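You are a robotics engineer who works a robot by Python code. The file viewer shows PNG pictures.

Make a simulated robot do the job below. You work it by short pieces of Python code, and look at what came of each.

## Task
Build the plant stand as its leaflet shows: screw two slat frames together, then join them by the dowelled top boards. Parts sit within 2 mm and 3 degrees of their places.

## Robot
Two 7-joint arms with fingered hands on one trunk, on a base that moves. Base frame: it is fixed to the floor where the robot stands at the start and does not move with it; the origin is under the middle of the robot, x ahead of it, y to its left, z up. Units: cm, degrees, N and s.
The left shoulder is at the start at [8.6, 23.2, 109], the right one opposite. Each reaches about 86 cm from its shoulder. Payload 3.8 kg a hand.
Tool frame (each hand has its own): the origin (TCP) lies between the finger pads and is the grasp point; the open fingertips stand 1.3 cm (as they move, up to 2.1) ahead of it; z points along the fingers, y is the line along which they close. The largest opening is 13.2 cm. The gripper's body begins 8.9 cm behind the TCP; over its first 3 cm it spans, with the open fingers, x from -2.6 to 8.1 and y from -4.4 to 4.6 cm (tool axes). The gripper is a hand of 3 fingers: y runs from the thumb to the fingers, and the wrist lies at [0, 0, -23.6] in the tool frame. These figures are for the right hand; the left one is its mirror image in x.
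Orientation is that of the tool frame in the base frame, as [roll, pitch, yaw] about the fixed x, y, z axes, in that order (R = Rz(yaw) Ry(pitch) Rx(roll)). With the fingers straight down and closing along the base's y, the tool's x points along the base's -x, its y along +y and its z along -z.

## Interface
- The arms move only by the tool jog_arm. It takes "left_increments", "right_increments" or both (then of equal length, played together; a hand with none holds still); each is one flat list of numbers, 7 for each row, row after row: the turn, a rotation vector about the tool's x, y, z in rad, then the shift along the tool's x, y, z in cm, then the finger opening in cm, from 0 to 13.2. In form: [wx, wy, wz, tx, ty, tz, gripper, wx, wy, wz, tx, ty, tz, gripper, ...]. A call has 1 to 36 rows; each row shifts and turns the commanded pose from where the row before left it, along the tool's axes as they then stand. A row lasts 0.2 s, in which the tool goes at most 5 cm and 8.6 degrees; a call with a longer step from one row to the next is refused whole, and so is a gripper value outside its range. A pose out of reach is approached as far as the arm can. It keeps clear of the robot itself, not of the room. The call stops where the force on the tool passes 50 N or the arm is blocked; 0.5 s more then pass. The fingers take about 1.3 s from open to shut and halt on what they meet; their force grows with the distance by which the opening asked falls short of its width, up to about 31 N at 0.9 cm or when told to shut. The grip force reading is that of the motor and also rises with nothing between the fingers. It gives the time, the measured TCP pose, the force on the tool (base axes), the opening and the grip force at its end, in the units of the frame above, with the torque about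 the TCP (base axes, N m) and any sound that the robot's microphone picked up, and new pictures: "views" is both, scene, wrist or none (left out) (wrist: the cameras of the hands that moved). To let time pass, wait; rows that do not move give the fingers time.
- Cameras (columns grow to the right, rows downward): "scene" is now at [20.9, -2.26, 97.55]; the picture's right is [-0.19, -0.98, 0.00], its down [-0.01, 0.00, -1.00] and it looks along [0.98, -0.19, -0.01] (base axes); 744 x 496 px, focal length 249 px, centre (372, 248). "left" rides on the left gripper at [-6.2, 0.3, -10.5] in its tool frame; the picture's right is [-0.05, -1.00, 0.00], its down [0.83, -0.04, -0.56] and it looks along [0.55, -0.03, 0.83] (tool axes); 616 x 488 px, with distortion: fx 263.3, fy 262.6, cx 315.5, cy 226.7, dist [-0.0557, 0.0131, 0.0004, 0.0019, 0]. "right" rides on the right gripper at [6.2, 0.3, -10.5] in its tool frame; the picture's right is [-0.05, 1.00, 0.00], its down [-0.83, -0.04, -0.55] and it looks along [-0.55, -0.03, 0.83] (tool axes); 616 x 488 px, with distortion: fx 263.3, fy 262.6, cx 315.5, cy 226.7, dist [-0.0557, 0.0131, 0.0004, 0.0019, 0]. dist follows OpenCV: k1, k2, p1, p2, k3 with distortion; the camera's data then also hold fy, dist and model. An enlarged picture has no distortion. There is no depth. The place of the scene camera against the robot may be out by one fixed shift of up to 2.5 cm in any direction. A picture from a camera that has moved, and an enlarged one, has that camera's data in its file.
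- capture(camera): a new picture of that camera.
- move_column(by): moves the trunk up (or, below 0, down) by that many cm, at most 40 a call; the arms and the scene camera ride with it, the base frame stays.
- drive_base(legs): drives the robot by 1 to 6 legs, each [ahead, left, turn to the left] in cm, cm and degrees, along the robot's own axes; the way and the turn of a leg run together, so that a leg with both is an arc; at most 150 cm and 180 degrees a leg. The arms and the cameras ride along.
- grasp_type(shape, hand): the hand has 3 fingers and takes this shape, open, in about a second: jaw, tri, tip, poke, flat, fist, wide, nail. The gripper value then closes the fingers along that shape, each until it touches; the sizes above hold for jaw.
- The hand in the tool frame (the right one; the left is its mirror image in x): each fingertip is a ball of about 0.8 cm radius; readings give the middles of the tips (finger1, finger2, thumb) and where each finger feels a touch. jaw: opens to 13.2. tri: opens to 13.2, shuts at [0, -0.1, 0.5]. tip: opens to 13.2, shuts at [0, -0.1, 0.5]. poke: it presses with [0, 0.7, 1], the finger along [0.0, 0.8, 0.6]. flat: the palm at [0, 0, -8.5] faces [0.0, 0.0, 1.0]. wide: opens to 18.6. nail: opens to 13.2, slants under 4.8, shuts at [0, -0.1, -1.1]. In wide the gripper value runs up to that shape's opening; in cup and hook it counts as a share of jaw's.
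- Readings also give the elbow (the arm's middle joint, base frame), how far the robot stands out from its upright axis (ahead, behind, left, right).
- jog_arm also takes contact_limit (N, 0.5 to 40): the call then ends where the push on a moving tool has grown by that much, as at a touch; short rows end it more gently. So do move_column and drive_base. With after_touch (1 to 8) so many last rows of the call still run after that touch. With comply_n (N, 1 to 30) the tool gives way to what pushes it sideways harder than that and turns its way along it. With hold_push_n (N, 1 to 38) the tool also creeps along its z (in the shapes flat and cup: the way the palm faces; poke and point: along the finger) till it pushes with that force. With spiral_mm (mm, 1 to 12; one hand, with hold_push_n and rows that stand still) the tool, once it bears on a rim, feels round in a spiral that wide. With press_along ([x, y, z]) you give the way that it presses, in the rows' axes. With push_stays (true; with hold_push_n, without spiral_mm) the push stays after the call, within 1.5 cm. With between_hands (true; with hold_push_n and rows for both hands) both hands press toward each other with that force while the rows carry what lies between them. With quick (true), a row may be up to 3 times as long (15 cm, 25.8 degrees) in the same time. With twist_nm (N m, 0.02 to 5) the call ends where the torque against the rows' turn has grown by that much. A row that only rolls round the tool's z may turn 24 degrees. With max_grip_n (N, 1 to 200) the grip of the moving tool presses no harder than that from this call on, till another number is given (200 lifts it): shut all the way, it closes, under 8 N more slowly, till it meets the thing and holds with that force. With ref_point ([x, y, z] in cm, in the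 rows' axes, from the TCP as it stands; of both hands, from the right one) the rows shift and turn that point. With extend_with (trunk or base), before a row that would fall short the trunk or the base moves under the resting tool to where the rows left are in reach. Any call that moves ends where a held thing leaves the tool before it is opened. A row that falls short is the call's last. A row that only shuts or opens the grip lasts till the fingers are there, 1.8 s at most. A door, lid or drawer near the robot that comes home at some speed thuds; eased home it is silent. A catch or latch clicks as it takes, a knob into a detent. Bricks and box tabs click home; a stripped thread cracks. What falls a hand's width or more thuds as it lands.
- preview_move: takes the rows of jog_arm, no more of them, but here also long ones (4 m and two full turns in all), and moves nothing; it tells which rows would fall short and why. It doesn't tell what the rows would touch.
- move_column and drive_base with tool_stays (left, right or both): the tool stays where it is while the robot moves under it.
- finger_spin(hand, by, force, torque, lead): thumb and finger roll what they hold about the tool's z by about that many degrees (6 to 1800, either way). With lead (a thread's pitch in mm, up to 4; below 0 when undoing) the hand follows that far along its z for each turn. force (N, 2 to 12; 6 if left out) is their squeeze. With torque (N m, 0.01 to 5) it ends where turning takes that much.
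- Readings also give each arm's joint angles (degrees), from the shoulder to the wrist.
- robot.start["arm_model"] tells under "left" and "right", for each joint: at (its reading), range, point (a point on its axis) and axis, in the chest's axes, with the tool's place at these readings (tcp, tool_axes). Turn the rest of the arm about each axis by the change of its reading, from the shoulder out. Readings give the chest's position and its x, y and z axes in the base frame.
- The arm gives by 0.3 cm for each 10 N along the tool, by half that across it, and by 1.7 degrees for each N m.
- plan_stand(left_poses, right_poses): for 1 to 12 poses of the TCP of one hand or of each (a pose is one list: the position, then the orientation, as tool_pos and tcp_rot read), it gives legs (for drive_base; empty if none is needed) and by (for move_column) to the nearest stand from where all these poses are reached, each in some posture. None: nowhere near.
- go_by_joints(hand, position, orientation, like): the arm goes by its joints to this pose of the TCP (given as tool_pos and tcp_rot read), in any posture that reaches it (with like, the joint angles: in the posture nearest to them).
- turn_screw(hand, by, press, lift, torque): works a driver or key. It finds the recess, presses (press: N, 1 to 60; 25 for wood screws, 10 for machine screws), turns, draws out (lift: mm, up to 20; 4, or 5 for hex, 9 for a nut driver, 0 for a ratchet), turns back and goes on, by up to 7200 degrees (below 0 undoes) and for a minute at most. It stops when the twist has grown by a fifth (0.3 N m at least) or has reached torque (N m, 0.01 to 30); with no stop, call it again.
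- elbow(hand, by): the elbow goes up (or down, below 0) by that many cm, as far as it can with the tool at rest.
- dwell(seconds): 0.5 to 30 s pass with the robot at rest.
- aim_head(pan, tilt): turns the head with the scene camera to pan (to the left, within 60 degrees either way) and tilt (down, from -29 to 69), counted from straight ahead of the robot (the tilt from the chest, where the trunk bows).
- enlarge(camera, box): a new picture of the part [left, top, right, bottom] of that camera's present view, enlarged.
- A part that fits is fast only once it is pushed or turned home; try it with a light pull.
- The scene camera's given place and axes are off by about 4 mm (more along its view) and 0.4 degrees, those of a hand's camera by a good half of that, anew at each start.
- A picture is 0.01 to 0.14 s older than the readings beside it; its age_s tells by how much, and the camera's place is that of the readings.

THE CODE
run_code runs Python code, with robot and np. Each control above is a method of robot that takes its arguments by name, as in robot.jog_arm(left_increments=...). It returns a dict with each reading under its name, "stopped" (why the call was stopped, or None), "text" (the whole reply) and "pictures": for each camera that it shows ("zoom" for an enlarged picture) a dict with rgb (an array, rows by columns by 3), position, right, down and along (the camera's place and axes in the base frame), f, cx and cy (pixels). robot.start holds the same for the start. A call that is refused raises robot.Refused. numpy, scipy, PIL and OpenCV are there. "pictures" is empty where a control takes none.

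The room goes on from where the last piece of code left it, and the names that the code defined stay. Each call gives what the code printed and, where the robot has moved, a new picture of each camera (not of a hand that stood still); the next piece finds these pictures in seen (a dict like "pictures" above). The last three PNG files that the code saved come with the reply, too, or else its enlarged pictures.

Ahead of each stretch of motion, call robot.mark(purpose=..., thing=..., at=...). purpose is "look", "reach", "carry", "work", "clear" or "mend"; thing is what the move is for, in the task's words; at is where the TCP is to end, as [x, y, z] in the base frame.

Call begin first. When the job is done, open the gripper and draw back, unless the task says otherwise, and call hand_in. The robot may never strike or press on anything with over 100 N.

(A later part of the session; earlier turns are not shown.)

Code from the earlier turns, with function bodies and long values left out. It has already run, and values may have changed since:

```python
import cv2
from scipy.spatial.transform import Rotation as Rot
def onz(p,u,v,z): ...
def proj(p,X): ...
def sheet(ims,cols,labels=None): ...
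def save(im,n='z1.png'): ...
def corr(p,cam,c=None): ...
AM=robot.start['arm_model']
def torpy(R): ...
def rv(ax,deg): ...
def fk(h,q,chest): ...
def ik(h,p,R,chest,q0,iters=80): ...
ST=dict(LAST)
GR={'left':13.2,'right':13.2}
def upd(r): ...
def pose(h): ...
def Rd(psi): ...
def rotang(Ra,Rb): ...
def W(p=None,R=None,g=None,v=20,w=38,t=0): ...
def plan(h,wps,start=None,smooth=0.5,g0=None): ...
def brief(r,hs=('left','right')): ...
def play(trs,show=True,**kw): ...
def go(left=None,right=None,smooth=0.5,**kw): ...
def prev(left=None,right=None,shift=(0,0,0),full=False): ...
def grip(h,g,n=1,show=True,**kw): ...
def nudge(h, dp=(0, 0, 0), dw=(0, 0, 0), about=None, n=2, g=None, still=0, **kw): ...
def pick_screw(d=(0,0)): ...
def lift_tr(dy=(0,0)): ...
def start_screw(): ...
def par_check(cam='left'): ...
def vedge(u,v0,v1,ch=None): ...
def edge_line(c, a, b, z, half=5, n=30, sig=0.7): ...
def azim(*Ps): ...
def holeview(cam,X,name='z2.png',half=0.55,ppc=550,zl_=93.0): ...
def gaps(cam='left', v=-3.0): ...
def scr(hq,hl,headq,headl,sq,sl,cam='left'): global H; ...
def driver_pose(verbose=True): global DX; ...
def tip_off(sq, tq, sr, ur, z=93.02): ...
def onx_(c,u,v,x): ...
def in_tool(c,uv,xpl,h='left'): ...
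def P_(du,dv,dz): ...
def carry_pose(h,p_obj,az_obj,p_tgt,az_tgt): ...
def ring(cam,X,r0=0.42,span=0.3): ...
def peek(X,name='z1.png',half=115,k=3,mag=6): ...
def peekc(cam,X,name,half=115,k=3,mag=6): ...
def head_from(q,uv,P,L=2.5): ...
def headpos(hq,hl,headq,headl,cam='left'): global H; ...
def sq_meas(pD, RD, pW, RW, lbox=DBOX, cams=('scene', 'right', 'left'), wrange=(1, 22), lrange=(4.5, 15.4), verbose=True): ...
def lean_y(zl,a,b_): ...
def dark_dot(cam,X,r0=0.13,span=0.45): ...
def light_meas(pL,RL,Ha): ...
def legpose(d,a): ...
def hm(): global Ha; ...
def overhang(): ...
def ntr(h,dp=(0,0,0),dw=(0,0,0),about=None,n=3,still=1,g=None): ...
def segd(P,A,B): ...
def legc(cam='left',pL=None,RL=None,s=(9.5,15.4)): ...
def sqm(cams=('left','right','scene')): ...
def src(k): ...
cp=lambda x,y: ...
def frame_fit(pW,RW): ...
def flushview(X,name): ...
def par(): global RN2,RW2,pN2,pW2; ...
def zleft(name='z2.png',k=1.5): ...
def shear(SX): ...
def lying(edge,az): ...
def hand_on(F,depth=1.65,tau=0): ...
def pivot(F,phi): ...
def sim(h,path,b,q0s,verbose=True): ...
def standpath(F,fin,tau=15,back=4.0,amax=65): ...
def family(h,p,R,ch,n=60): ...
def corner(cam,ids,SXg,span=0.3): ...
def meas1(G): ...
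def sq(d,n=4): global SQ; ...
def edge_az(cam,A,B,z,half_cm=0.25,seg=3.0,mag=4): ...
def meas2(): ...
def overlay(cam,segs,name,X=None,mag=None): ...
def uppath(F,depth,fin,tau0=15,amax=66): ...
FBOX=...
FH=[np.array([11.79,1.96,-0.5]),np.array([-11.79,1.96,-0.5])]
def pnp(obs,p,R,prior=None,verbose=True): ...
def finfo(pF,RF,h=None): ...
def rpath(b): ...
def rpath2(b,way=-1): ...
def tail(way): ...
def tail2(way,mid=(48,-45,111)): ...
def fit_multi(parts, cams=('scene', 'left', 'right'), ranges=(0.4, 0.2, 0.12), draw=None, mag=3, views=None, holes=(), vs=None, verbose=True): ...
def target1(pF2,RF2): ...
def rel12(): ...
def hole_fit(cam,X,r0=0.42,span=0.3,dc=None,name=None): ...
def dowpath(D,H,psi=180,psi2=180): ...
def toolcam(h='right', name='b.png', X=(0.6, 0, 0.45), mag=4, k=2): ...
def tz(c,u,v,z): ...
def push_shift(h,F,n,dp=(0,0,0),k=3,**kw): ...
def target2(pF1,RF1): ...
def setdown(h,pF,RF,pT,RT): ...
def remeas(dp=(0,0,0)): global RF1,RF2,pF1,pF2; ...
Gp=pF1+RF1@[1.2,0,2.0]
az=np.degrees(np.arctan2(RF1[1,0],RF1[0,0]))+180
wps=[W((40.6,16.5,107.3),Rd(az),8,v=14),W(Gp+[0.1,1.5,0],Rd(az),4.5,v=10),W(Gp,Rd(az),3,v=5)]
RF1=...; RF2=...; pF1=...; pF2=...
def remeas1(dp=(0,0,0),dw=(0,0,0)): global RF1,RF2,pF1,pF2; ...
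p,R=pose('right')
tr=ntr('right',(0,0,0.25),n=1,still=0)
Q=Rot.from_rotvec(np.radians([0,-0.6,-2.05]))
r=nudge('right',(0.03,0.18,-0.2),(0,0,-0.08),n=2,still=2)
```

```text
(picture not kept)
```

```python
p,R=pose('right')
tr=[(p,R,0),(p+[0,-0.08,-0.12],R,0),(p+[0,-0.09,-0.26],R,0),(p+[0,-0.09,-0.32],R,0),(p+[0.15,-0.09,-0.33],R,0),(p+[0.15,-0.09,-0.33],R,0),(p+[0.15,-0.09,-0.33],R,0)]
r=play({'right':tr}); print(ST['right_mean force'])
remeas1((0.12,-0.09,-0.2))
save(np.zeros((8,8,3),np.uint8),'n.png')
```

```text
t=1371.4 stopped=None
 right pos [39.48, 10.92, 107.32] rot [-180.0, -0.3, -91.0] F [0.0, 1.6, -0.4] T [-0.02, 0.07, 0.01] w 0.54 gf 31.2 q [99.8, 45.4, -65.0, 111.9, 104.4, -96.5, -65.1] elb [48.7, -17.27, 126.53]
  right joints allow a turn about the tool's z of: [280.0, -110.0]
  stops so far: 1, the hardest at 62 N
  right_touch: [[1.11, 0.39, 0.51], [-1.28, 0.4, 0.57], [-0.06, -0.48, 0.26]]
  right err [ 0.08 -0.07  0.14] 0.10 deg
[-0.59, 0.44, 0.29]
{('scene', 0): (182, 0.01), ('scene', 1): (98, 0.03), ('left', 0): (287, 0.017), ('left', 1): (284, 0.028), ('right', 0): (153, 0.01), ('right', 1): (242, 0.015)} view corr [[0.01, 0.05, 0.01, 0.07, -0.03, -0.04], [0.32, -0.11, -0.13, -0.18, -0.17, 0.11], [0.18, -0.14, -0.28, -0.24, 0.14, -0.03]]
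F1 [ 39.27    9.742 109.506] [179.607   0.072  89.478] F2 [ 56.287   9.592 109.511] [179.757  -0.208 -90.734]
 hole err [array([-0.1 , -0.02, -0.01]), array([-0.02, -0.02,  0.02])]  foot err [array([ 0.03, -0.05, -0.01]), array([ 0.12, -0.05,  0.02])]
at 1371 s; pictures: scene, n.png
```

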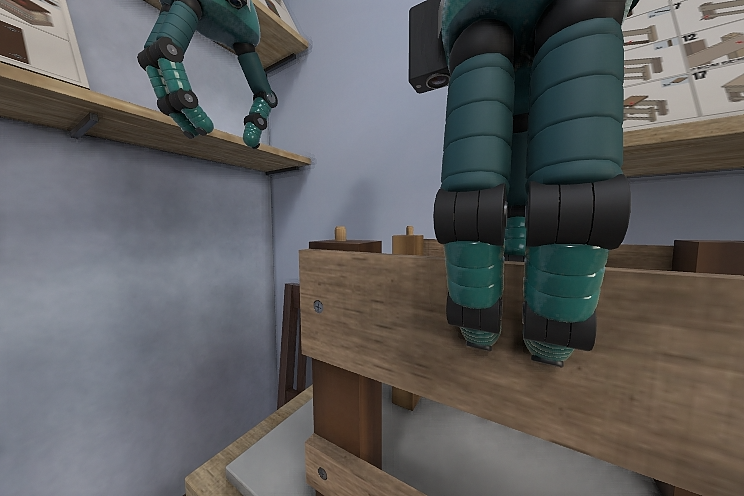

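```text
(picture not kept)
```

```python
p,R=pose('right')
robot.mark(purpose='clear',thing='near slat frame',at=(p+[0,0,7]).round(1).tolist())
r=grip('right',3.5,n=1,show=False)
r=go(right=[W(p+[0,0,7],None,6,v=14)],smooth=0.3)
remeas1((0.08,0,0))
save(np.zeros((8,8,3),np.uint8),'n.png')
```

```text
t=1374.6 stopped=None
 right pos [39.51, 10.86, 114.2] rot [-179.8, -0.3, -91.0] F [-0.1, -0.2, -0.1] T [-0.01, -0.01, 0.01] w 5.97 gf 0.0 q [106.7, 46.2, -61.6, 106.5, 111.6, -101.9, -67.0] elb [47.76, -17.1, 131.04]
  right joints allow a turn about the tool's z of: [280.0, -110.0]
  stops so far: 1, the hardest at 62 N
  right err [ 0.03 -0.06 -0.12] 0.00 deg
{('scene', 0): (206, 0.01), ('scene', 1): (158, 0.028), ('left', 0): (325, 0.021), ('left', 1): (280, 0.029), ('right', 0): (303, 0.027), ('right', 1): (272, 0.014)} view corr [[-0.03, 0.02, 0.03, -0.02, 0.05, -0.01], [0.22, -0.08, -0.12, -0.14, -0.07, 0.05], [0.14, -0.0, -0.12, -0.36, 0.33, -0.11]]
F1 [ 39.404   9.737 109.519] [-179.97     0.039   89.546] F2 [ 56.277   9.567 109.5  ] [179.828  -0.221 -90.62 ]
 hole err [array([0.04, 0.03, 0.01]), array([0.11, 0.03, 0.03])]  foot err [array([0.03, 0.02, 0.01]), array([0.1 , 0.02, 0.03])]
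at 1375 s; pictures: scene, right, n.png
```

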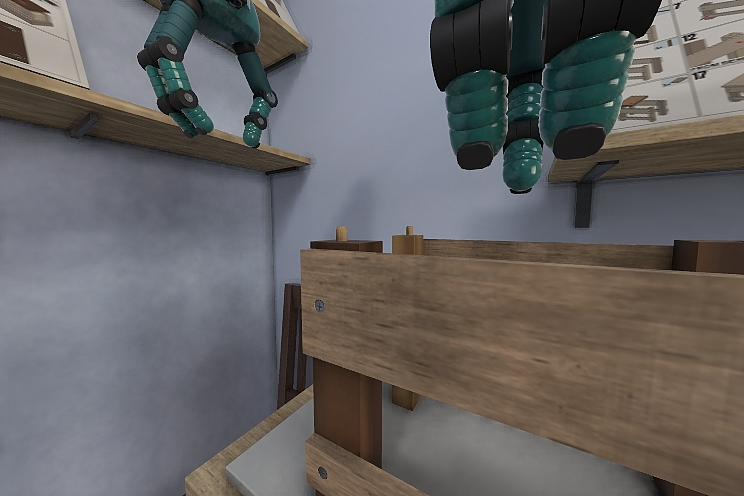

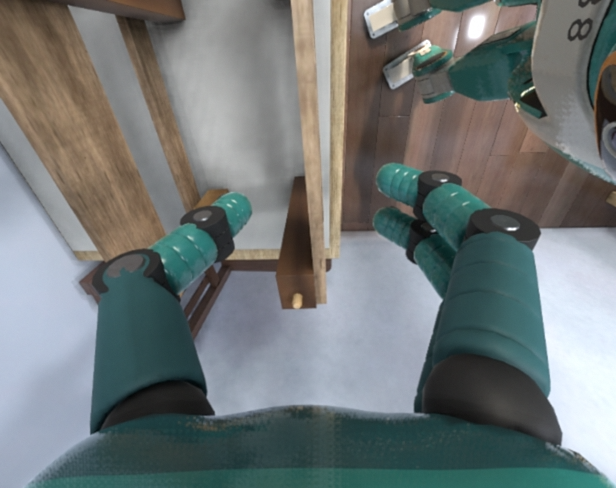

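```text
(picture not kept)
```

```python
def chest_now(): return (np.array(ST['chest position'],float),np.array(ST['chest axes'],float).T)
def track(h,poses,q0=None,ch=None,step=8,show=True):
    ch=ch or chest_now(); q=np.array(ST[h+'_joint angles'] if q0 is None else q0,float); lo,hi=np.array(AM[h]['range']).T
    p,R=fk(h,q,ch)[:2]; out=[]
    for name,p2,R2 in poses:
        n=int(max(np.linalg.norm(p2-p)/2.5,rotang(R,R2)/step))+1; worst=0; mm=999
        for a in np.linspace(0,1,n+1)[1:]:
            Ra=R@Rot.from_rotvec(a*Rot.from_matrix(R.T@R2).as_rotvec()).as_matrix()
            q,e,pts=ik(h,p+a*(p2-p),Ra,ch,q,30); worst=max(worst,e); mm=min(mm,np.minimum(q-lo,hi-q).min())
        p,R=np.array(p2,float),R2
        if show: print('%-10s'%name,q.round(0),'err %.2f margin %.0f'%(worst,mm),'elbow',pts[3].round(0),'wrist',pts[5].round(0))
    return q
# board frame: x along the length, y from hole edge inward, z from the hole face to the plain face
RB=Rd(87.4); pB=np.array([47.0,-17.6,91.0])
GIV=np.array([-3.8,0,-0.5]); REC=np.array([0,-6.85+2.2,0]); RREC=np.array([[-1,0,0],[0,0,1],[0,1,0.]]).T
print(np.linalg.det(RREC))
phi=45; RH=rv([0,1,0],-phi)@Rd(0); pH=np.array([46,5,123.]); print(RH.round(2))
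pk=pB+RB@GIV
track('right',[('mid',np.array([44,-9,115.]),Rd(180)),('pre',pk+[0,0,12],RB),('pick',pk,RB),('up',pk+[-1,0,22],RB),('turn',np.array([43,-10,117.]),rv([0,1,0],-20)@Rd(45)),('hand',pH+RH@GIV,RH),('off',pH+RH@(GIV+[0,0,-5]),RH),('away',pH+RH@(GIV+[0,14,-6]),RH)])
print()
c1=(pF1+RF1@FH[0]+pF2+RF2@FH[1])/2; RP=rv([0,0,1],-0.55)@rv([0,1,0],180)@Rd(0); pP=c1+RP@[0,4.7,0.9]; print(pP,RP.round(2))
track('left',[('pre',pH+RH@(REC+[0,-10,0]),RH@RREC),('take',pH+RH@REC,RH@RREC),('roll1',pH+RH@REC,rv([0,1,0],-70)@RH@RREC),('roll2',pH+RH@REC,rv([0,1,0],-135)@RH@RREC),('over',pP+RP@REC+[0,0,4],RP@RREC),('place',pP+RP@REC,RP@RREC),('back',pP+RP@(REC+[0,-7,0]),RP@RREC)])
```

```text
1.0
[[ 0.71 -0.    0.71]
 [ 0.   -1.   -0.  ]
 [ 0.71  0.   -0.71]]
mid        [105.  87. -66. 124. 121. -99.  -1.] err 0.00 margin 14 elbow [ 41. -38. 132.] wrist [ 44.  -9. 139.]
pre        [ 91. 111. -80. 132. 107. -83.  68.] err 0.00 margin 11 elbow [ 32. -47. 130.] wrist [ 47. -21. 127.]
pick       [ 79. 104. -90. 133.  89. -65.  73.] err 0.00 margin 10 elbow [ 35. -46. 128.] wrist [ 47. -21. 115.]
up         [102. 110. -71. 127. 119. -99.  69.] err 0.00 margin 9 elbow [ 32. -47. 131.] wrist [ 46. -21. 137.]
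turn       [114.  90. -64. 139. 112. -99. 145.] err 0.00 margin 5 elbow [ 39. -39. 134.] wrist [ 35. -10. 139.]
hand       [ 170.   48. -130.  116.  125.  -65.  172.] err 7.34 margin 0 elbow [ 27. -21. 152.] wrist [ 34.   6. 143.]
off        [ 170.   53. -120.  115.  125.  -75.  172.] err 7.81 margin 0 elbow [ 28. -23. 152.] wrist [ 30.   6. 146.]
away       [ 170.   96. -105.  141.  113.  -94.  172.] err 7.96 margin 0 elbow [ 31. -43. 139.] wrist [ 27. -14. 145.]

[ 47.907  16.746 110.885] [[-1.   -0.01 -0.  ]
 [ 0.01 -1.   -0.  ]
 [-0.   -0.    1.  ]]
pre        [  67.   31.  -19.   74.  -44.   85. -103.] err 0.00 margin 9 elbow [ 20.  44. 109.] wrist [ 46.  43. 123.]
take       [ 67.  25. -24.  84. -50.  72. -98.] err 0.00 margin 33 elbow [ 22.  41. 107.] wrist [ 46.  33. 123.]
roll1      [  65.   17.  -14.   84.  -61.   80. -163.] err 0.00 margin 9 elbow [ 22.  37. 105.] wrist [ 46.  33. 123.]
roll2      [  33.    9.  -17.   99.  -69.   80. -172.] err 26.80 margin 0 elbow [16. 17. 94.] wrist [ 38.  32. 107.]
over       [  58.   -2.   26.  104.  -90.  115. -172.] err 37.79 margin 0 elbow [ 22.  29. 100.] wrist [ 35.  42. 123.]
place      [  32.  -12.   27.   98.  -94.  115. -172.] err 33.06 margin 0 elbow [10. 19. 89.] wrist [30. 41. 94.]
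back       [  53.    3.   30.  100.  -86.  115. -172.] err 19.45 margin 0 elbow [20. 32. 98.] wrist [ 34.  48. 120.]
at 1375 s; pictures: none, as the robot has not moved
```

```python
RGIV=rv([0,0,1],180); GIV=np.array([-3.4,0,-0.5]); REC=np.array([1.0,-6.85+2.2,0])
for phi,pH in((15,np.array([47,4,122.5])),(25,np.array([48,2,122.5]))):
    RH=rv([0,1,0],-phi)@Rd(0); pk=pB+RB@GIV; print('phi',phi)
    track('right',[('mid',np.array([45,-12,115.]),RB@RGIV),('pre',pk+[0,0,12],RB@RGIV),('pick',pk,RB@RGIV),('up',pk+[-2,0,22],RB@RGIV),('turn',np.array([43,-10,117.]),rv([0,1,0],-phi/2)@Rd(225)),('hand',pH+RH@GIV,RH@RGIV),('off',pH+RH@(GIV+[0,0,-4]),RH@RGIV),('away',pH+RH@(GIV+[0,18,-4]),RH@RGIV)])
    t=180+phi
    track('left',[('pre',pH+RH@(REC+[0,-10,0]),RH@RREC),('take',pH+RH@REC,RH@RREC),('roll1',pH+RH@REC,rv([0,1,0],t/2)@RH@RREC),('roll2',pH+RH@REC,rv([0,1,0],t)@RH@RREC),('over',pP+RP@REC+[0,0,4],RP@RREC),('place',pP+RP@REC,RP@RREC),('back',pP+RP@(REC+[0,-7,0]),RP@RREC)])
```

```text
phi 15
mid        [  91.   90.  -50.  124.  120. -105.  -91.] err 0.00 margin 10 elbow [ 41. -40. 130.] wrist [ 45. -12. 139.]
pre        [  71.  110.  -59.  132.  108.  -83. -111.] err 0.00 margin 12 elbow [ 32. -47. 130.] wrist [ 47. -21. 127.]
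pick       [  59.  103.  -69.  133.   89.  -68. -106.] err 0.00 margin 10 elbow [ 35. -46. 126.] wrist [ 47. -21. 115.]
up         [  82.  111.  -49.  128.  121.  -99. -110.] err 0.00 margin 9 elbow [ 31. -47. 131.] wrist [ 45. -21. 137.]
turn       [  97.   86.  -48.  129.  119. -106.  -39.] err 0.00 margin 9 elbow [ 42. -38. 131.] wrist [ 40. -10. 140.]
hand       [ 116.   59.  -61.  112.  111. -109.   17.] err 0.00 margin 6 elbow [ 45. -23. 136.] wrist [ 37.   4. 145.]
off        [ 120.   58.  -59.  108.  114. -113.   16.] err 0.00 margin 2 elbow [ 44. -23. 138.] wrist [ 36.   4. 149.]
away       [ 114.   92.  -51.  124.  124. -115.    1.] err 0.01 margin 0 elbow [ 38. -40. 135.] wrist [ 36. -14. 149.]
pre        [ 70.  30. -22.  69. -43.  85. -76.] err 0.01 margin 9 elbow [ 21.  43. 110.] wrist [ 48.  42. 123.]
take       [ 70.  23. -27.  79. -48.  72. -71.] err 0.00 margin 33 elbow [ 23.  40. 109.] wrist [ 48.  32. 123.]
roll1      [ 77.  34. -45.  79. -28.  63.  14.] err 0.00 margin 44 elbow [ 22.  44. 114.] wrist [ 48.  32. 123.]
roll2      [ 89.  42. -67.  80.  -3.  59.  95.] err 0.00 margin 53 elbow [ 21.  45. 121.] wrist [ 48.  32. 123.]
over       [ 80.  47. -68.  68.  -4.  79.  87.] err 0.00 margin 36 elbow [ 17.  48. 117.] wrist [ 47.  45. 115.]
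place      [ 77.  45. -69.  66.  -5.  80.  83.] err 0.00 margin 35 elbow [ 18.  48. 115.] wrist [ 47.  45. 111.]
back       [ 77.  45. -69.  52.  -5.  94.  82.] err 0.01 margin 21 elbow [ 18.  48. 115.] wrist [ 47.  52. 111.]
phi 25
mid        [  91.   90.  -50.  124.  120. -105.  -91.] err 0.00 margin 10 elbow [ 41. -40. 130.] wrist [ 45. -12. 139.]
pre        [  71.  110.  -59.  132.  108.  -83. -111.] err 0.00 margin 12 elbow [ 32. -47. 130.] wrist [ 47. -21. 127.]
pick       [  59.  103.  -69.  133.   89.  -68. -106.] err 0.00 margin 10 elbow [ 35. -46. 126.] wrist [ 47. -21. 115.]
up         [  82.  111.  -49.  128.  121.  -99. -110.] err 0.00 margin 9 elbow [ 31. -47. 131.] wrist [ 45. -21. 137.]
turn       [  98.   86.  -47.  133.  116. -106.  -36.] err 0.00 margin 9 elbow [ 42. -38. 131.] wrist [ 38. -10. 140.]
hand       [ 115.   62.  -59.  121.  103. -110.   20.] err 0.00 margin 5 elbow [ 45. -25. 136.] wrist [ 35.   2. 143.]
off        [ 119.   61.  -57.  118.  108. -114.   20.] err 0.00 margin 1 elbow [ 44. -24. 138.] wrist [ 33.   2. 147.]
away       [ 111.   98.  -45.  132.  118. -113.   -0.] err 0.00 margin 1 elbow [ 36. -43. 134.] wrist [ 33. -16. 147.]
pre        [ 71.  27. -22.  69. -45.  83. -85.] err 0.01 margin 9 elbow [ 22.  42. 110.] wrist [ 49.  40. 123.]
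take       [ 71.  20. -27.  77. -51.  71. -81.] err 0.00 margin 34 elbow [ 24.  38. 109.] wrist [ 49.  30. 123.]
roll1      [ 79.  31. -45.  77. -29.  62.  10.] err 0.00 margin 44 elbow [ 23.  42. 114.] wrist [ 49.  30. 123.]
roll2      [ 90.  39. -68.  78.  -3.  58.  95.] err 0.00 margin 54 elbow [ 22.  44. 121.] wrist [ 49.  30. 123.]
over       [ 80.  47. -68.  68.  -4.  79.  87.] err 0.00 margin 36 elbow [ 18.  48. 117.] wrist [ 47.  45. 115.]
place      [ 77.  45. -69.  66.  -5.  80.  83.] err 0.00 margin 35 elbow [ 18.  48. 115.] wrist [ 47.  45. 111.]
back       [ 77.  45. -69.  52.  -5.  94.  82.] err 0.01 margin 21 elbow [ 18.  48. 115.] wrist [ 47.  52. 111.]
at 1375 s; pictures: none, as the robot has not moved
```

```python
pk=pB+RB@GIV; RG=RB@RGIV; print(pk,torpy(RG))
robot.mark(purpose='reach',thing='first top board',at=pk.round(1).tolist())
wps=[W((42,0,115.5),RG,9,v=22),W((46,-14,115),RG,12,v=22),W(pk+[0,0,17],RG,13,v=22),W(pk+[0,0,10],RG,13,v=16)]
r=prev(right=wps)
if 'every row' in r['text']:
    r=go(right=wps,smooth=0.5)
    r=upd(robot.grasp_type(shape='wide',hand='right')); brief(r,('right',)); print(r['right_fingertips']); GR['right']=r['right_grip_width']
```

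```text
[ 46.846 -20.996  91.5  ] [-180.     0.   -92.6]
every row is in reach
right fingertips at the last pose, as now bent (base frame): [[42.9, -22.0, 101.2], [43.0, -19.6, 101.2], [50.6, -21.1, 101.2]]
t=1378.2 stopped=None
 right pos [46.87, -20.97, 101.56] rot [-180.0, -0.1, -92.7] F [-0.5, 0.2, 0.1] T [0.01, 0.02, 0.03] w 13.01 gf 0.0 q [73.7, 109.1, -64.8, 133.1, 105.1, -80.1, -110.4] elb [32.49, -46.8, 130.07]
  right joints allow a turn about the tool's z of: [280.0, -60.0]
  stops so far: 1, the hardest at 62 N
  right err [0.024 0.026 0.06 ] 0.14 deg
t=1379.1 stopped=None
 right pos [46.87, -20.96, 101.56] rot [-180.0, -0.1, -92.7] F [0.0, -0.5, 0.0] T [0.01, -0.01, -0.02] w 18.45 gf 0.0 q [73.7, 109.1, -64.8, 133.1, 105.1, -80.2, -110.4] elb [32.49, -46.8, 130.07]
  stops so far: 1, the hardest at 62 N
[[1.21, 10.25, -1.25], [-1.06, 9.93, -1.05], [0.04, -10.24, -1.56]]
at 1379 s; pictures: scene, right
```

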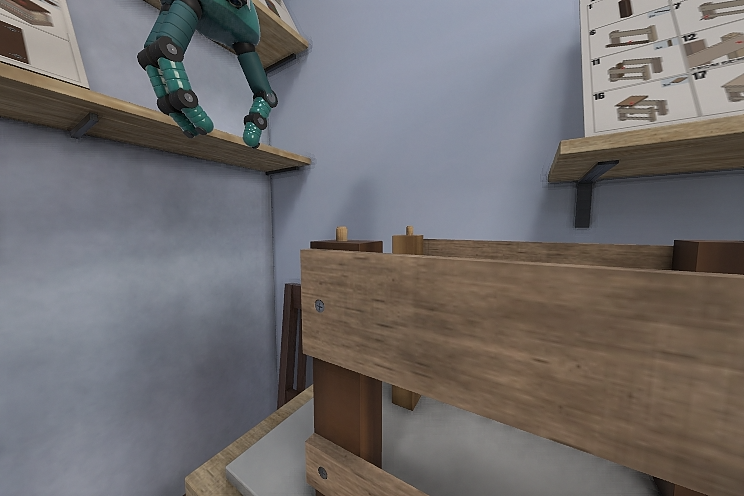

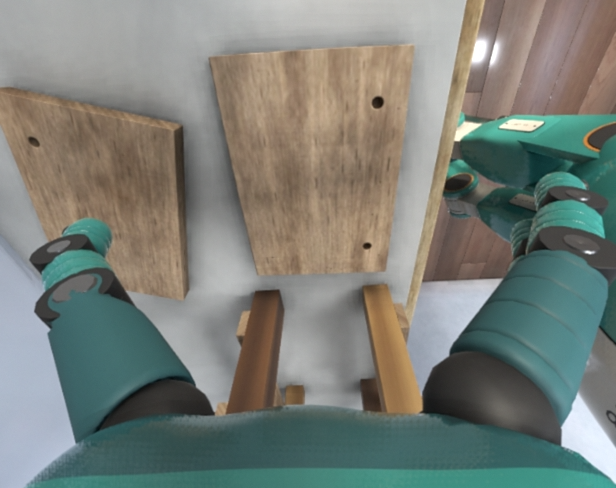

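```python
cw=corr(seen['right'],'right')
ZT=91.9
cs=[onz(cw,u,v,ZT) for u,v in((209,57),(414,44),(386,271),(257,275))]; print(np.round(cs,2))
hs=[onz(cw,u,v,ZT) for u,v in((377,102),(367,245.5))]; print(np.round(hs,2))
Z=[]
for i,X in enumerate(hs):
    z=peekc('right',X,'h%d.png'%i,half=80,k=4); Z.append(z)
print(cw['position'])
```

```text
[[ 53.22 -27.91  91.9 ]
 [ 39.79 -27.3   91.9 ]
 [ 40.68  -7.5   91.9 ]
 [ 54.27  -8.19  91.9 ]]
[[ 42.1  -23.97  91.9 ]
 [ 42.7  -11.09  91.9 ]]
[ 46.1   -27.176 112.207]
at 1379 s; pictures: h0.png, h1.png
```

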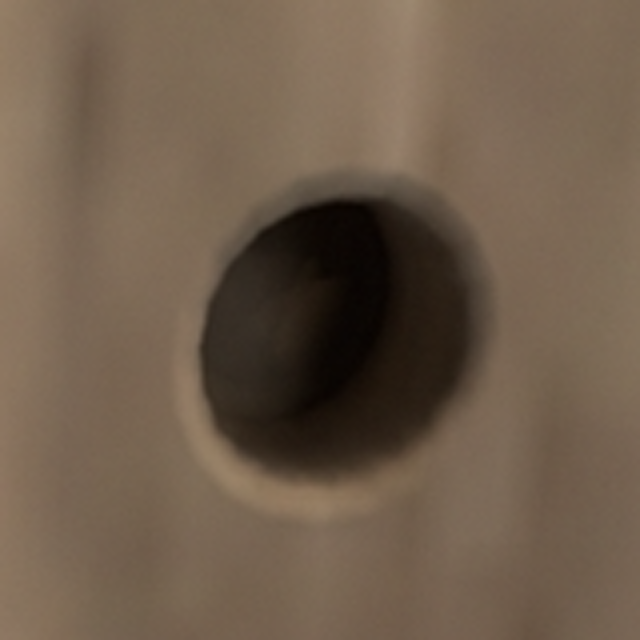

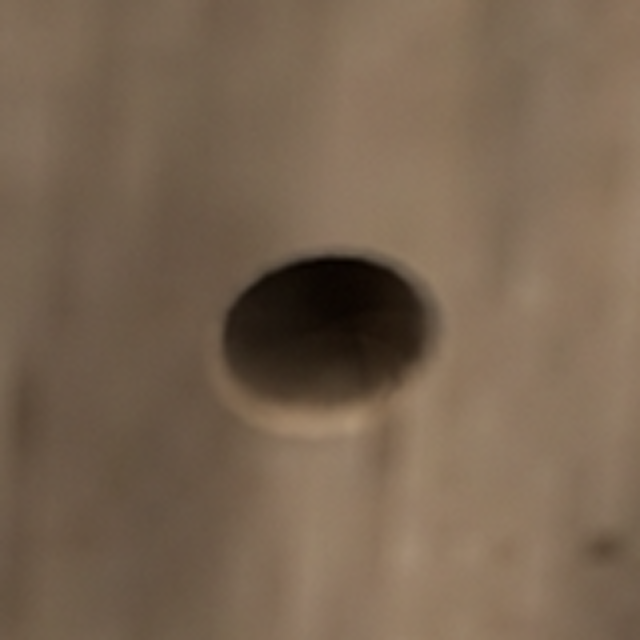

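```python
c=corr(Z[0],'right'); Xh=onz(c,333,345,ZT); th=np.linspace(0,2*np.pi,90); cs_=np.c_[np.cos(th),np.sin(th),0*th]
im=np.clip((Z[0]['rgb']/255.)**0.5*255*1.15,0,255).astype(np.uint8).copy()
for rr_,d,col in((0.5,0,(0,255,0)),(0.41,0.09,(0,255,255)),(0.41,1.0,(255,0,0)),(0.41,1.2,(255,255,0)),(0.41,1.4,(255,0,255))):
    for u,v in proj(c,Xh+rr_*cs_-[0,0,d])[::2]: cv2.circle(im,(int(round(u)),int(round(v))),1,col,-1)
save(im,'o.png'); print(Xh)
```

```text
[ 42.074 -23.91   91.9  ]
at 1379 s; pictures: o.png
```

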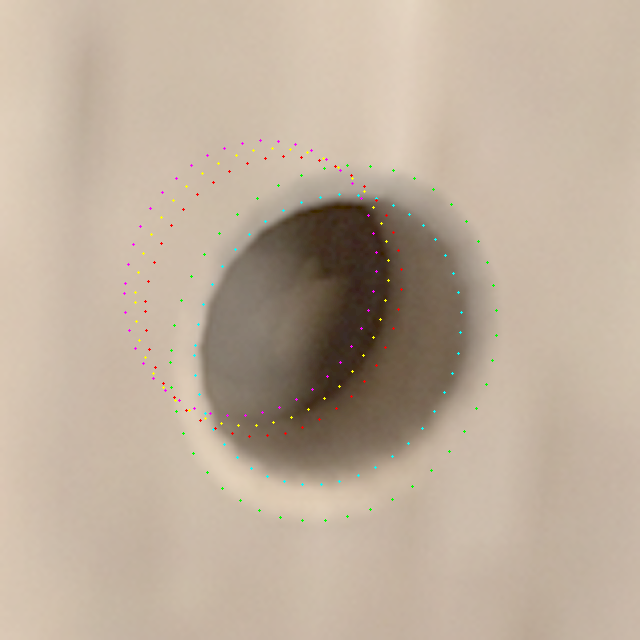

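```python
ZC=[peekc('right',X,None,half=80,k=2) for X in cs]
for z in ZC:
    for t in range(0,320,40): 
        cv2.line(z['rgb'],(t,0),(t,5),(255,0,0),1); cv2.line(z['rgb'],(0,t),(5,t),(255,0,0),1)
save(sheet([z['rgb'] for z in ZC],2),'c.png')
print([proj(corr(z,'right'),X)[0].round(1) for z,X in zip(ZC,cs)])
```

```text
[array([161.6, 161.9]), array([161.7, 162.4]), array([161.4, 161.1]), array([162.3, 162.1])]
at 1379 s; pictures: c.png
```

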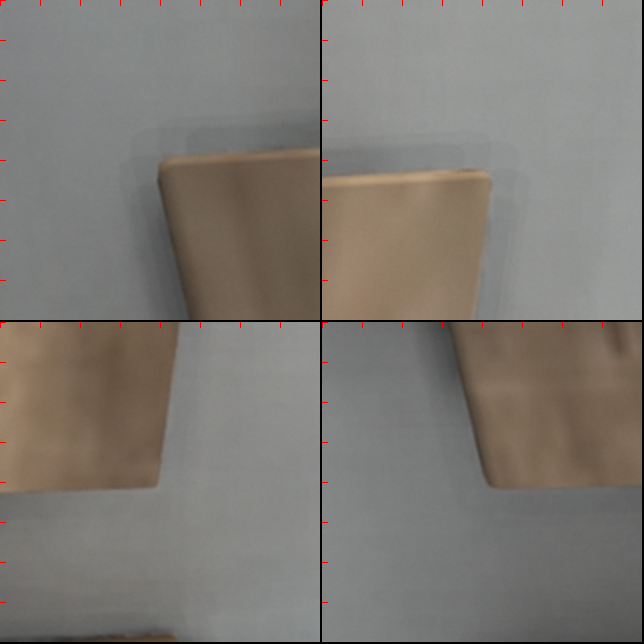

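```python
uvc=[(155,157),(492-322,169),(158,487.5-322),(486-322,488.5-322)]
for ZT_ in (91.9,91.75):
    C=np.array([onz(corr(z,'right'),*uv,ZT_) for z,uv in zip(ZC,uvc)])
    Hs=np.array([onz(corr(Z[0],'right'),333,345,ZT_),onz(corr(Z[1],'right'),325,341,ZT_)])
    ctr=C.mean(0); u=(C[2]+C[3]-C[0]-C[1])/2; w=(C[0]+C[3]-C[1]-C[2])/2
    print(C.round(2),'L',np.linalg.norm(C[2]-C[1]),np.linalg.norm(C[3]-C[0]),'W',np.linalg.norm(C[0]-C[1]),np.linalg.norm(C[3]-C[2]),'ang',np.degrees(np.arctan2(u[1],u[0])),np.degrees(np.arctan2(w[1],w[0])))
    un=u/np.linalg.norm(u); wn=np.array([un[1],-un[0],0]); print('centre',ctr,'holes',[((h-ctr)@un,(h-ctr)@wn) for h in Hs],np.linalg.norm(Hs[0]-Hs[1]))
```

```text
[[ 53.26 -27.94  91.9 ]
 [ 39.74 -27.26  91.9 ]
 [ 40.7   -7.45  91.9 ]
 [ 54.27  -8.13  91.9 ]] L 19.838320692745135 19.833826428814888 W 13.534196073326115 13.582708787800287 ang 87.14674266703837 -2.87388956474768
centre [ 46.992 -17.695  91.9  ] holes [(np.float64(-6.451422597698565), np.float64(-4.6021302499383845)), (np.float64(6.473960332344187), np.float64(-4.6171092879476525))] 12.925391609534323
[[ 53.31 -27.94  91.75]
 [ 39.69 -27.26  91.75]
 [ 40.66  -7.3   91.75]
 [ 54.33  -7.99  91.75]] L 19.984858766999423 19.980331305663427 W 13.634167994331017 13.683039053640224 ang 87.14674266703835 -2.8738895647476865
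centre [ 46.998 -17.625  91.75 ] holes [(np.float64(-6.499076784678872), np.float64(-4.636124422869567)), (np.float64(6.521780996935385), np.float64(-4.651214105293653))] 13.020866525217905
at 1379 s; pictures: none, as the robot has not moved
```

```python
RB=Rd(87.15); pB=np.array([47.0,-17.65,90.95]); BH=[np.array([-6.5,-4.645,-0.9]),np.array([6.5,-4.645,-0.9])]; BBOX=[((-10,-6.84,-0.9),(10,6.84,0.9))]
pk=pB+RB@np.array([-3.4,0,0]); RG=RB@RGIV
r=go(right=[W([pk[0],pk[1],95],RG,15.3,v=14),W([pk[0],pk[1],91.9],RG,15.3,v=7)],smooth=0.4); print(r['right_fingertips'])
```

```text
t=1381.6 stopped=None
 right pos [46.66, -21.08, 91.9] rot [-180.0, -0.1, -92.6] F [0.0, -0.1, -0.5] T [-0.04, -0.03, -0.03] w 15.08 gf 0.1 q [62.7, 103.3, -71.3, 133.9, 90.0, -68.4, -105.7] elb [35.22, -46.42, 126.9]
  right joints allow a turn about the tool's z of: [270.0, -60.0]
  stops so far: 1, the hardest at 62 N
  right err [-0.171 -0.034  0.   ] 0.27 deg
[[1.19, 8.48, -0.13], [-1.21, 8.45, -0.11], [-0.01, -8.66, -0.24]]
at 1382 s; pictures: scene, right
```

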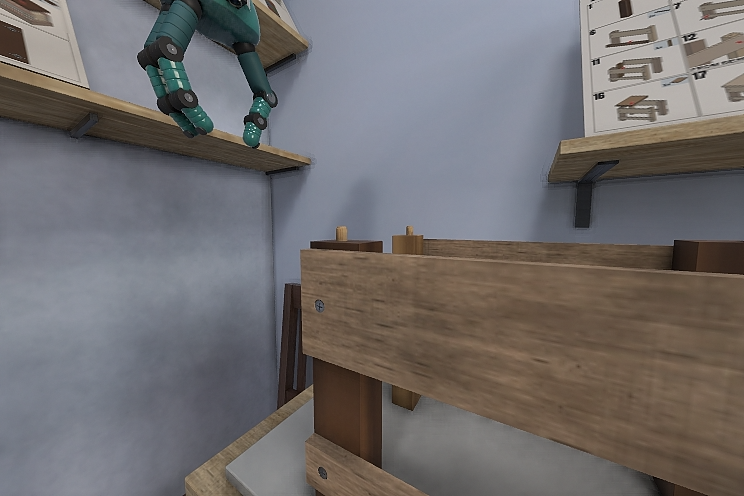

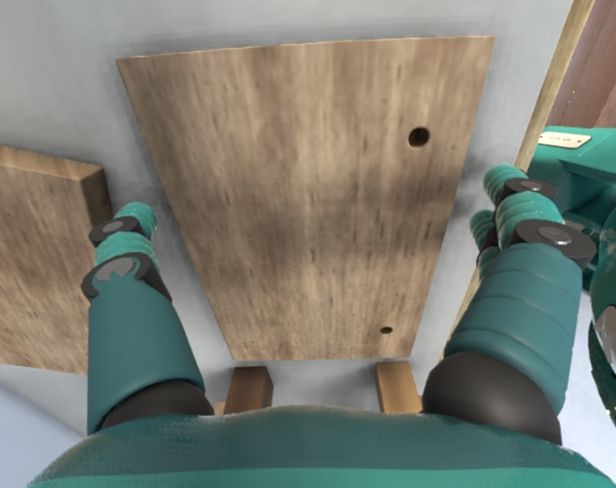

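```python
p,R=pose('right')
r=go(right=[W([pk[0]-0.1,pk[1],91.3],RG,14.6,v=3)],smooth=0.2)
r=grip('right',0,n=1)
print(ST['right_mean force'] if 'right_mean force' in r else r['right_force'])
```

```text
t=1382.7 stopped=None
 right pos [46.77, -20.99, 91.37] rot [-179.8, 0.1, -93.0] F [-0.5, 0.1, 0.3] T [-0.01, -0.01, 0.01] w 14.26 gf 0.0 q [62.0, 102.8, -71.6, 133.7, 88.8, -67.5, -104.9] elb [35.52, -46.2, 126.78]
  right joints allow a turn about the tool's z of: [270.0, -60.0]
  stops so far: 1, the hardest at 62 N
  right err [0.039 0.056 0.07 ] 0.27 deg
t=1383.9 stopped=None
 right pos [46.71, -21.04, 91.47] rot [-179.5, 0.2, -93.0] F [-0.9, 0.2, 4.6] T [-0.02, -0.07, -0.01] w 13.17 gf 31.0 q [62.1, 102.9, -71.5, 133.9, 88.8, -67.5, -104.9] elb [35.39, -46.39, 126.51]
  right joints allow a turn about the tool's z of: [270.0, -60.0]
  stops so far: 1, the hardest at 62 N
  right_touch: [[1.17, 6.87, -0.18], [-1.06, 6.82, -0.27], [0.06, -6.87, -0.14]]
  tips [[1.18, 7.47, 0.5], [-1.15, 7.49, 0.55], [0.03, -7.55, 0.42]]
[-0.36, 0.21, 1.6]
at 1384 s; pictures: scene, right
```

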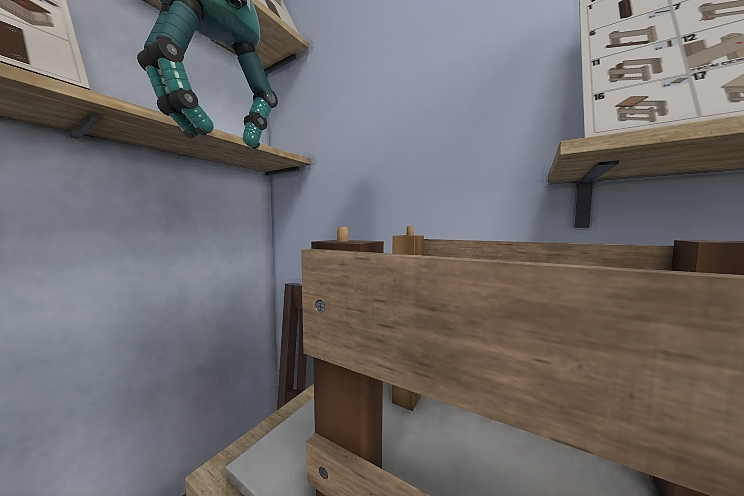

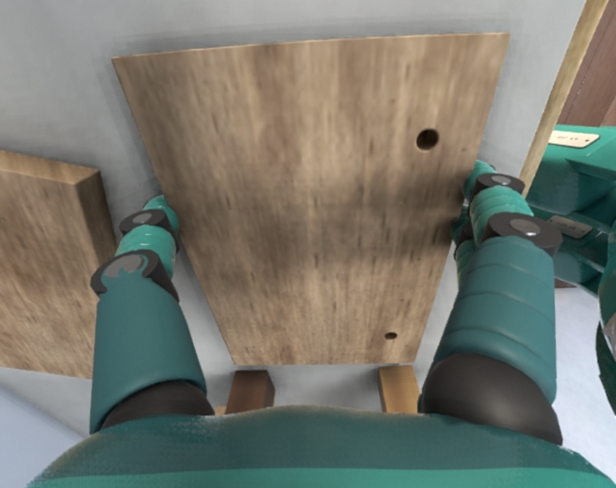

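```python
p,R=pose('right')
robot.mark(purpose='carry',thing='first top board',at=[43,4,117])
r=go(right=[W(p+[0,0,3],None,0,v=5),W(None,None,0,t=0.3)],smooth=0.4); print(ST['right_mean force'],r['right_fingertips'])
```

```text
t=1385.4 stopped=None
 right pos [46.76, -21.0, 94.36] rot [-179.8, 0.0, -92.9] F [-1.1, 0.1, -2.6] T [-0.06, 0.01, -0.04] w 13.07 gf 30.7 q [64.6, 105.3, -68.8, 134.5, 93.8, -70.9, -106.6] elb [34.52, -46.55, 127.42]
  right joints allow a turn about the tool's z of: [270.0, -60.0]
  stops so far: 1, the hardest at 62 N
  right_touch: [[1.16, 6.78, -0.2], [-1.06, 6.73, -0.11], [0.0, -6.87, -0.18]]
  right err [ 0.05  0.04 -0.11] 0.37 deg
[-0.36, 0.21, 1.6] [[1.2, 7.4, 0.49], [-1.25, 7.47, 0.45], [0.03, -7.55, 0.42]]
at 1385 s; pictures: scene, right
```

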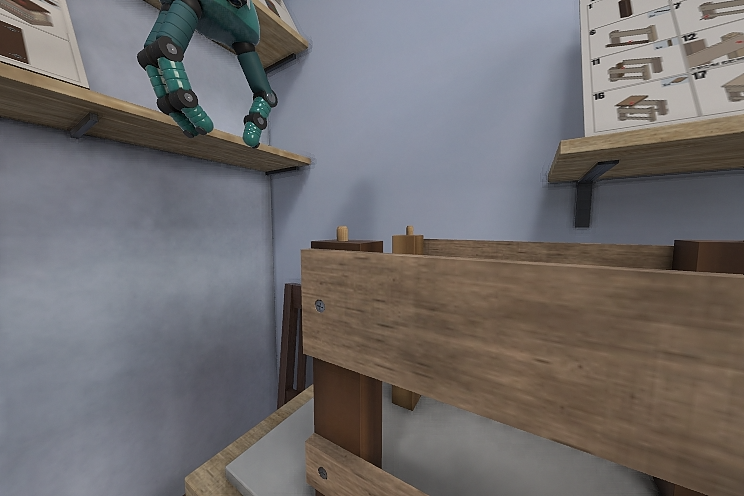

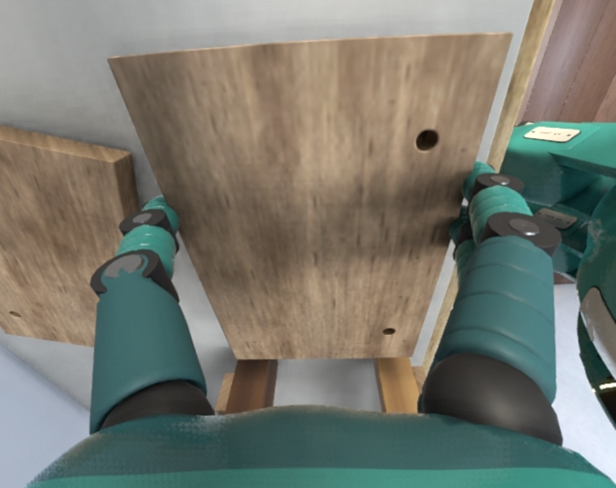

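```python
BC=[np.array(a,float) for a in((-10,6.84,-.9),(-10,-6.84,-.9),(10,-6.84,-.9),(10,6.84,-.9))]
cw=corr(seen['right'],'right')
obs=[(cw,L,uv) for L,uv in zip(BC+BH,((108,58),(513,33),(411,357),(237,359),(427,139.5),(389,331)))]
p,R=pose('right'); pB,RB=pnp(obs,pB+[0,0,3],RB)
inG=(R.T@(pB-p),R.T@RB); print(inG[0],Rot.from_matrix(inG[1]@RGIV.T).as_rotvec()*57.3)
def hand_for(pB_,RB_,inh): 
    R=RB_@inh[1].T; return pB_-R@inh[0],R
phi=10; pH=np.array([47,3,117.3]); RH=rv([0,1,0],-phi)@Rd(0)
pg,Rg=hand_for(pH,RH,inG); print(pg,torpy(Rg))
wR=[W(p+[-0.5,-0.5,10],R,0,v=16),W((44.5,-20,114.5),R,0,v=18),W((43,-11,117),rv([0,1,0],-4)@Rd(228),0,v=16,w=36),W(pg,Rg,0,v=16,w=36)]
REC=np.array([1.0,-6.84+2.2,0]); pl=pH+RH@(REC+[0,-11,0]); Rl=RH@RREC; print(pl)
p0,R0=pose('left')
wL=[W(None,None,5,t=0.8),W((46,31,121),R0@Rot.from_rotvec(0.5*Rot.from_matrix(R0.T@Rl).as_rotvec()).as_matrix(),5,w=36),W(pl,Rl,5,w=36)]
print(rotang(R0,Rl))
track('right',[(str(i),w['p'],w['R']) for i,w in enumerate(wR)]); track('left',[(str(i),w['p'],w['R']) for i,w in enumerate(wL[1:])])
r=prev(left=wL[1:],right=wR)
```

```text
res [0.01 0.01 0.11 0.1  0.05 0.01] [ 46.877 -17.631  93.387] [-179.784    1.761   86.883]
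[-3.371  0.057  0.972] [-0.419  1.761  0.217]
[ 43.502   2.937 117.565] [-179.538   11.76  -179.772]
[ 47.985  18.64  117.474]
124.3261566048239
0          [  75.  112.  -61.  133.  109.  -84. -112.] err 0.00 margin 9 elbow [ 31. -47. 130.] wrist [ 46. -21. 128.]
1          [  86.  108.  -50.  128.  122. -101. -106.] err 0.00 margin 12 elbow [ 33. -46. 131.] wrist [ 44. -20. 138.]
2          [  98.   88.  -50.  128.  121. -105.  -45.] err 0.00 margin 10 elbow [ 41. -39. 131.] wrist [ 41. -11. 141.]
3          [ 112.   62.  -63.  117.  110. -104.   17.] err 0.00 margin 10 elbow [ 46. -25. 134.] wrist [ 39.   3. 141.]
0          [ 80.  62. -37.  90. -61.  77. -16.] err 0.00 margin 9 elbow [ 11.  52. 122.] wrist [ 36.  46. 136.]
1          [ 65.  30. -25.  69. -43.  85. -77.] err 0.01 margin 30 elbow [ 20.  43. 107.] wrist [ 48.  42. 117.]
every row is in reach
left fingertips at the last pose, as now bent (base frame): [[49.5, 18.1, 115.5], [47.1, 18.1, 115.1], [47.3, 18.2, 120.9]]
right fingertips at the last pose, as now bent (base frame): [[42.7, 10.3, 116.8], [45.1, 10.3, 117.3], [43.9, -4.6, 117.3]]
at 1385 s; pictures: scene
```

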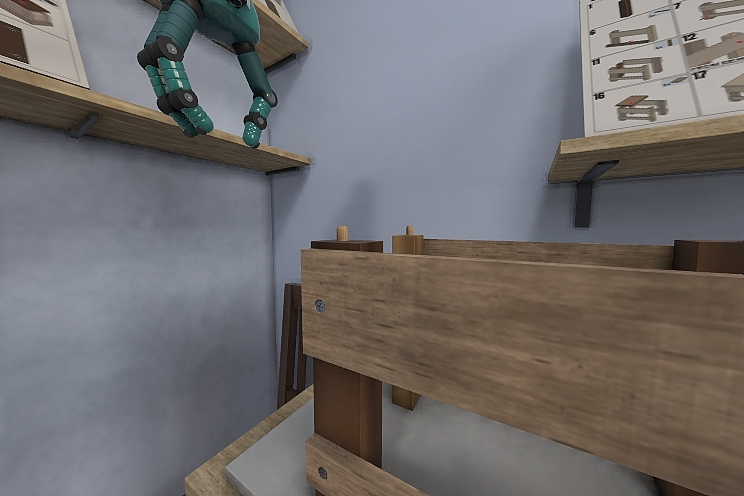

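```python
def swept(tr,inh):
    P=np.array([[x,y,z] for x in(-10,0,10) for y in(-6.84,0,6.84) for z in(-.9,.9)])
    out=[]
    for p,R,g in tr:
        out.append((p+R@inh[0])+P@(R@inh[1]).T)
    return np.array(out)
def boxdist(P,lo,hi): return np.linalg.norm(np.maximum(0,np.maximum(np.array(lo)-P,P-np.array(hi))),axis=-1)
trR=plan('right',wR,smooth=0.5); S=swept(trR,inG)
print('frames',boxdist(S,(38.8,-3.8,90),(57,23.2,111.1)).min(1).round(1))
print('shelf',boxdist(S,(61.5,-41,112),(90,7,121)).min().round(1),'axis',np.linalg.norm(S[...,:2]-[5.65,0.5],axis=-1).min().round(1))
if boxdist(S,(38.8,-3.8,90),(57,23.2,111.1)).min()>2:
    r=play({'right':trR,'left':plan('left',wL,smooth=0.5)})
```

```text
frames [3.5 3.5 3.6 3.7 3.8 3.6 3.2 2.3 1.5 2.  2.5 3.  3.5 3.8 4.  4.2 4.4 4.1 4.  3.9 3.9 3.9]
shelf 3.2 axis 28.7
at 1385 s; pictures: none, as the robot has not moved
```

```python
wR=[W(p+[-0.5,-0.8,10],R,0,v=16),W((44.5,-22,116),R,0,v=18),W((43,-11,117.5),rv([0,1,0],-4)@Rd(228),0,v=16,w=36),W(pg,Rg,0,v=16,w=36)]
trR=plan('right',wR,smooth=0.5); S=swept(trR,inG); d=boxdist(S,(38.8,-3.8,90),(57,23.2,111.1)).min(); print(d,boxdist(S,(61.5,-41,112),(90,7,121)).min())
r=prev(left=wL[1:],right=wR)
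if d>2.5 and 'every row' in r['text']:
    r=play({'right':trR,'left':plan('left',wL,smooth=0.5)})
```

```text
3.304396428698908 3.1517794979331057
every row is in reach
left fingertips at the last pose, as now bent (base frame): [[49.5, 18.1, 115.5], [47.1, 18.1, 115.1], [47.3, 18.2, 120.9]]
right fingertips at the last pose, as now bent (base frame): [[42.7, 10.3, 116.8], [45.1, 10.3, 117.3], [43.9, -4.6, 117.3]]
t=1391.5 stopped=None
 right pos [43.8, 3.05, 117.52] rot [-179.5, 11.5, -179.4] F [0.1, 0.6, -1.9] T [0.01, 0.08, 0.01] w 13.07 gf 30.6 q [113.1, 62.4, -65.7, 116.7, 110.7, -102.1, 15.7] elb [45.8, -25.57, 134.5]
 left pos [47.69, 18.51, 118.0] rot [-90.5, 10.6, 179.8] F [1.0, 0.3, 0.0] T [-0.02, -0.02, -0.01] w 4.91 gf 0.1 q [67.0, 32.6, -29.0, 70.4, -38.6, 82.2, -78.3] elb [19.29, 43.64, 108.7]
  left joints allow a turn about the tool's z of: [100.0, -300.0]
  right joints allow a turn about the tool's z of: [160.0, -190.0]
  stops so far: 1, the hardest at 62 N
  right_touch: [[1.18, 6.85, -0.15], [-1.12, 6.78, -0.07], [0.01, -6.87, 0.01]]
  right err [ 0.298  0.113 -0.045] 0.45 deg
  left err [-0.295 -0.13   0.526] 0.78 deg
at 1391 s; pictures: scene, right, left
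```

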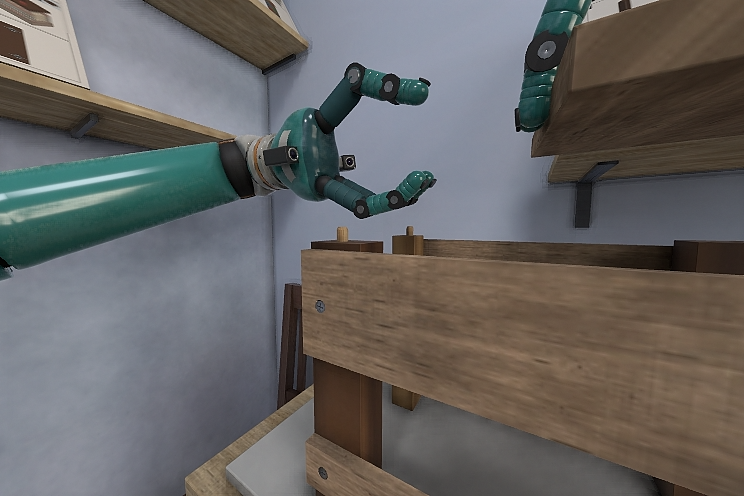

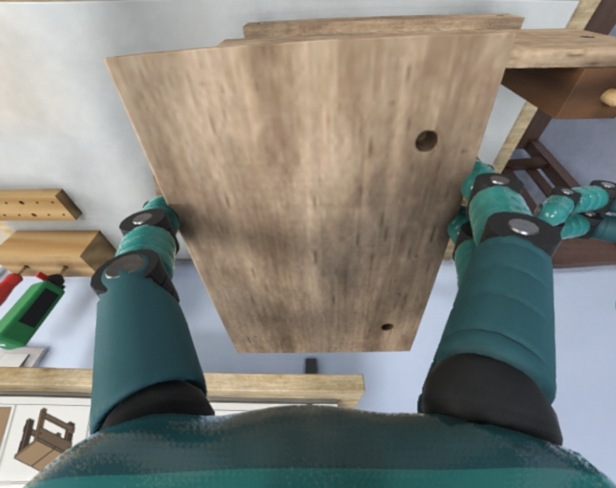

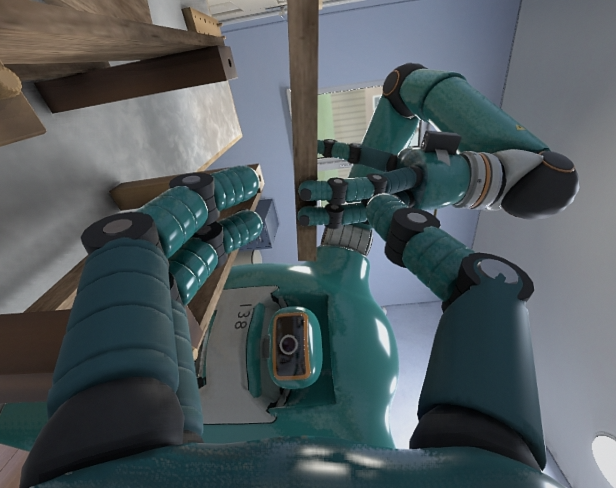

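```python
cw=corr(seen['right'],'right')
obs=[(cw,L,uv) for L,uv in zip(BC+BH,((105,58),(518,30),(411,351),(236,353),(426.5,140),(386.5,326.5)))]
p,R=pose('right'); pB,RB=pnp(obs,p+R@inG[0],R@inG[1])
(pB,RB),=fit_multi([[BBOX,pB,RB,(.3,.3,.3,1.5,1.5,1.5)]],ranges=(0.4,0.25,0.12))
inG=(R.T@(pB-p),R.T@RB); print(pB,torpy(RB),inG[0],Rot.from_matrix(inG[1]@RGIV.T).as_rotvec()*57.3)
pl,Rl=pose('left'); print('board in left',Rl.T@(pB+RB@REC-pl),Rot.from_matrix(Rl.T@RB@RREC).as_rotvec()*57.3)
print([ (RB.T@(p+R@np.array(t)-pB)).round(2) for t in ST['right_fingertips']])
save(np.zeros((8,8,3),np.uint8),'n.png')
```

```text
res [0.05 0.05 0.05 0.03 0.01 0.07] [ 47.118   3.07  117.093] [-179.726   -8.114    0.165]
{('scene', 0): (63, 0.005), ('left', 0): (34, 0.01), ('right', 0): (151, 0.014)} view corr [[0.04, 0.08, 0.0, -0.0, 0.03, 0.01], [0.07, 0.15, -0.22, -0.03, 0.04, 0.01], [-0.1, 0.09, -0.14, 0.16, 0.01, 0.03]]
[ 47.081   2.957 117.231] [-179.708   -7.737    0.21 ] [-3.156 -0.119  0.938] [-0.726  3.764  0.378]
board in left [-0.28   0.578 10.913] [ 0.143 -0.385 -2.866]
[array([-4.42, -7.49, -0.06]), array([-1.98, -7.58, -0.26]), array([-3.17,  7.45, -0.4 ])]
at 1391 s; pictures: n.png
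```

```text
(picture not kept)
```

```python
REC=np.array([0.9,-6.84+2.3,0])
Q=rv([0,1,0],0.5); pg,_=pose('right'); pBe=pg+Q@(pB-pg); RBe=Q@RB
tgt=pBe+RBe@REC; Rt=RBe@RREC
robot.mark(purpose='carry',thing='first top board',at=tgt.round(1).tolist())
r=go(left=[W(pBe+RBe@(REC+[0,-4.5,0]),Rt,4.5,v=14),W(tgt,Rt,3.6,v=8)],smooth=0.35)
(pB,RB),=fit_multi([[BBOX,pBe,RBe,(.2,.2,.2,1,1,1)]],ranges=(0.3,0.2,0.12))
pl,Rl=pose('left'); print('board in left',Rl.T@(pB+RB@REC-pl),Rot.from_matrix(Rl.T@RB@RREC).as_rotvec()*57.3,ST['left_fingertips'])
save(np.zeros((8,8,3),np.uint8),'n.png')
```

```text
t=1393.1 stopped=None
 left pos [48.15, 7.43, 117.58] rot [-90.3, 7.5, -180.0] F [-0.4, 0.6, -1.5] T [0.0, -0.02, 0.01] w 3.61 gf 0.0 q [67.4, 25.2, -34.5, 79.2, -43.9, 67.7, -71.7] elb [21.57, 40.34, 107.13]
  left joints allow a turn about the tool's z of: [110.0, -310.0]
  stops so far: 1, the hardest at 62 N
  right_touch: [[1.15, 6.79, -0.24], [-1.14, 6.81, -0.08], [-0.04, -6.94, -0.07]]
  left err [ 0.199 -0.07   0.241] 0.34 deg
{('scene', 0): (62, 0.008), ('left', 0): (23, 0.003), ('right', 0): (143, 0.013)} view corr [[0.03, 0.08, -0.01, -0.02, 0.03, 0.02], [0.1, 0.13, -0.18, -0.05, 0.01, 0.05], [-0.1, 0.1, -0.11, 0.11, 0.01, 0.04]]
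board in left [ 0.148  0.162 -0.084] [-0.085 -0.164  0.357] [[-1.23, 2.55, 0.49], [1.17, 2.64, 0.52], [-0.05, -2.61, 0.43]]
at 1393 s; pictures: scene, left, n.png
```

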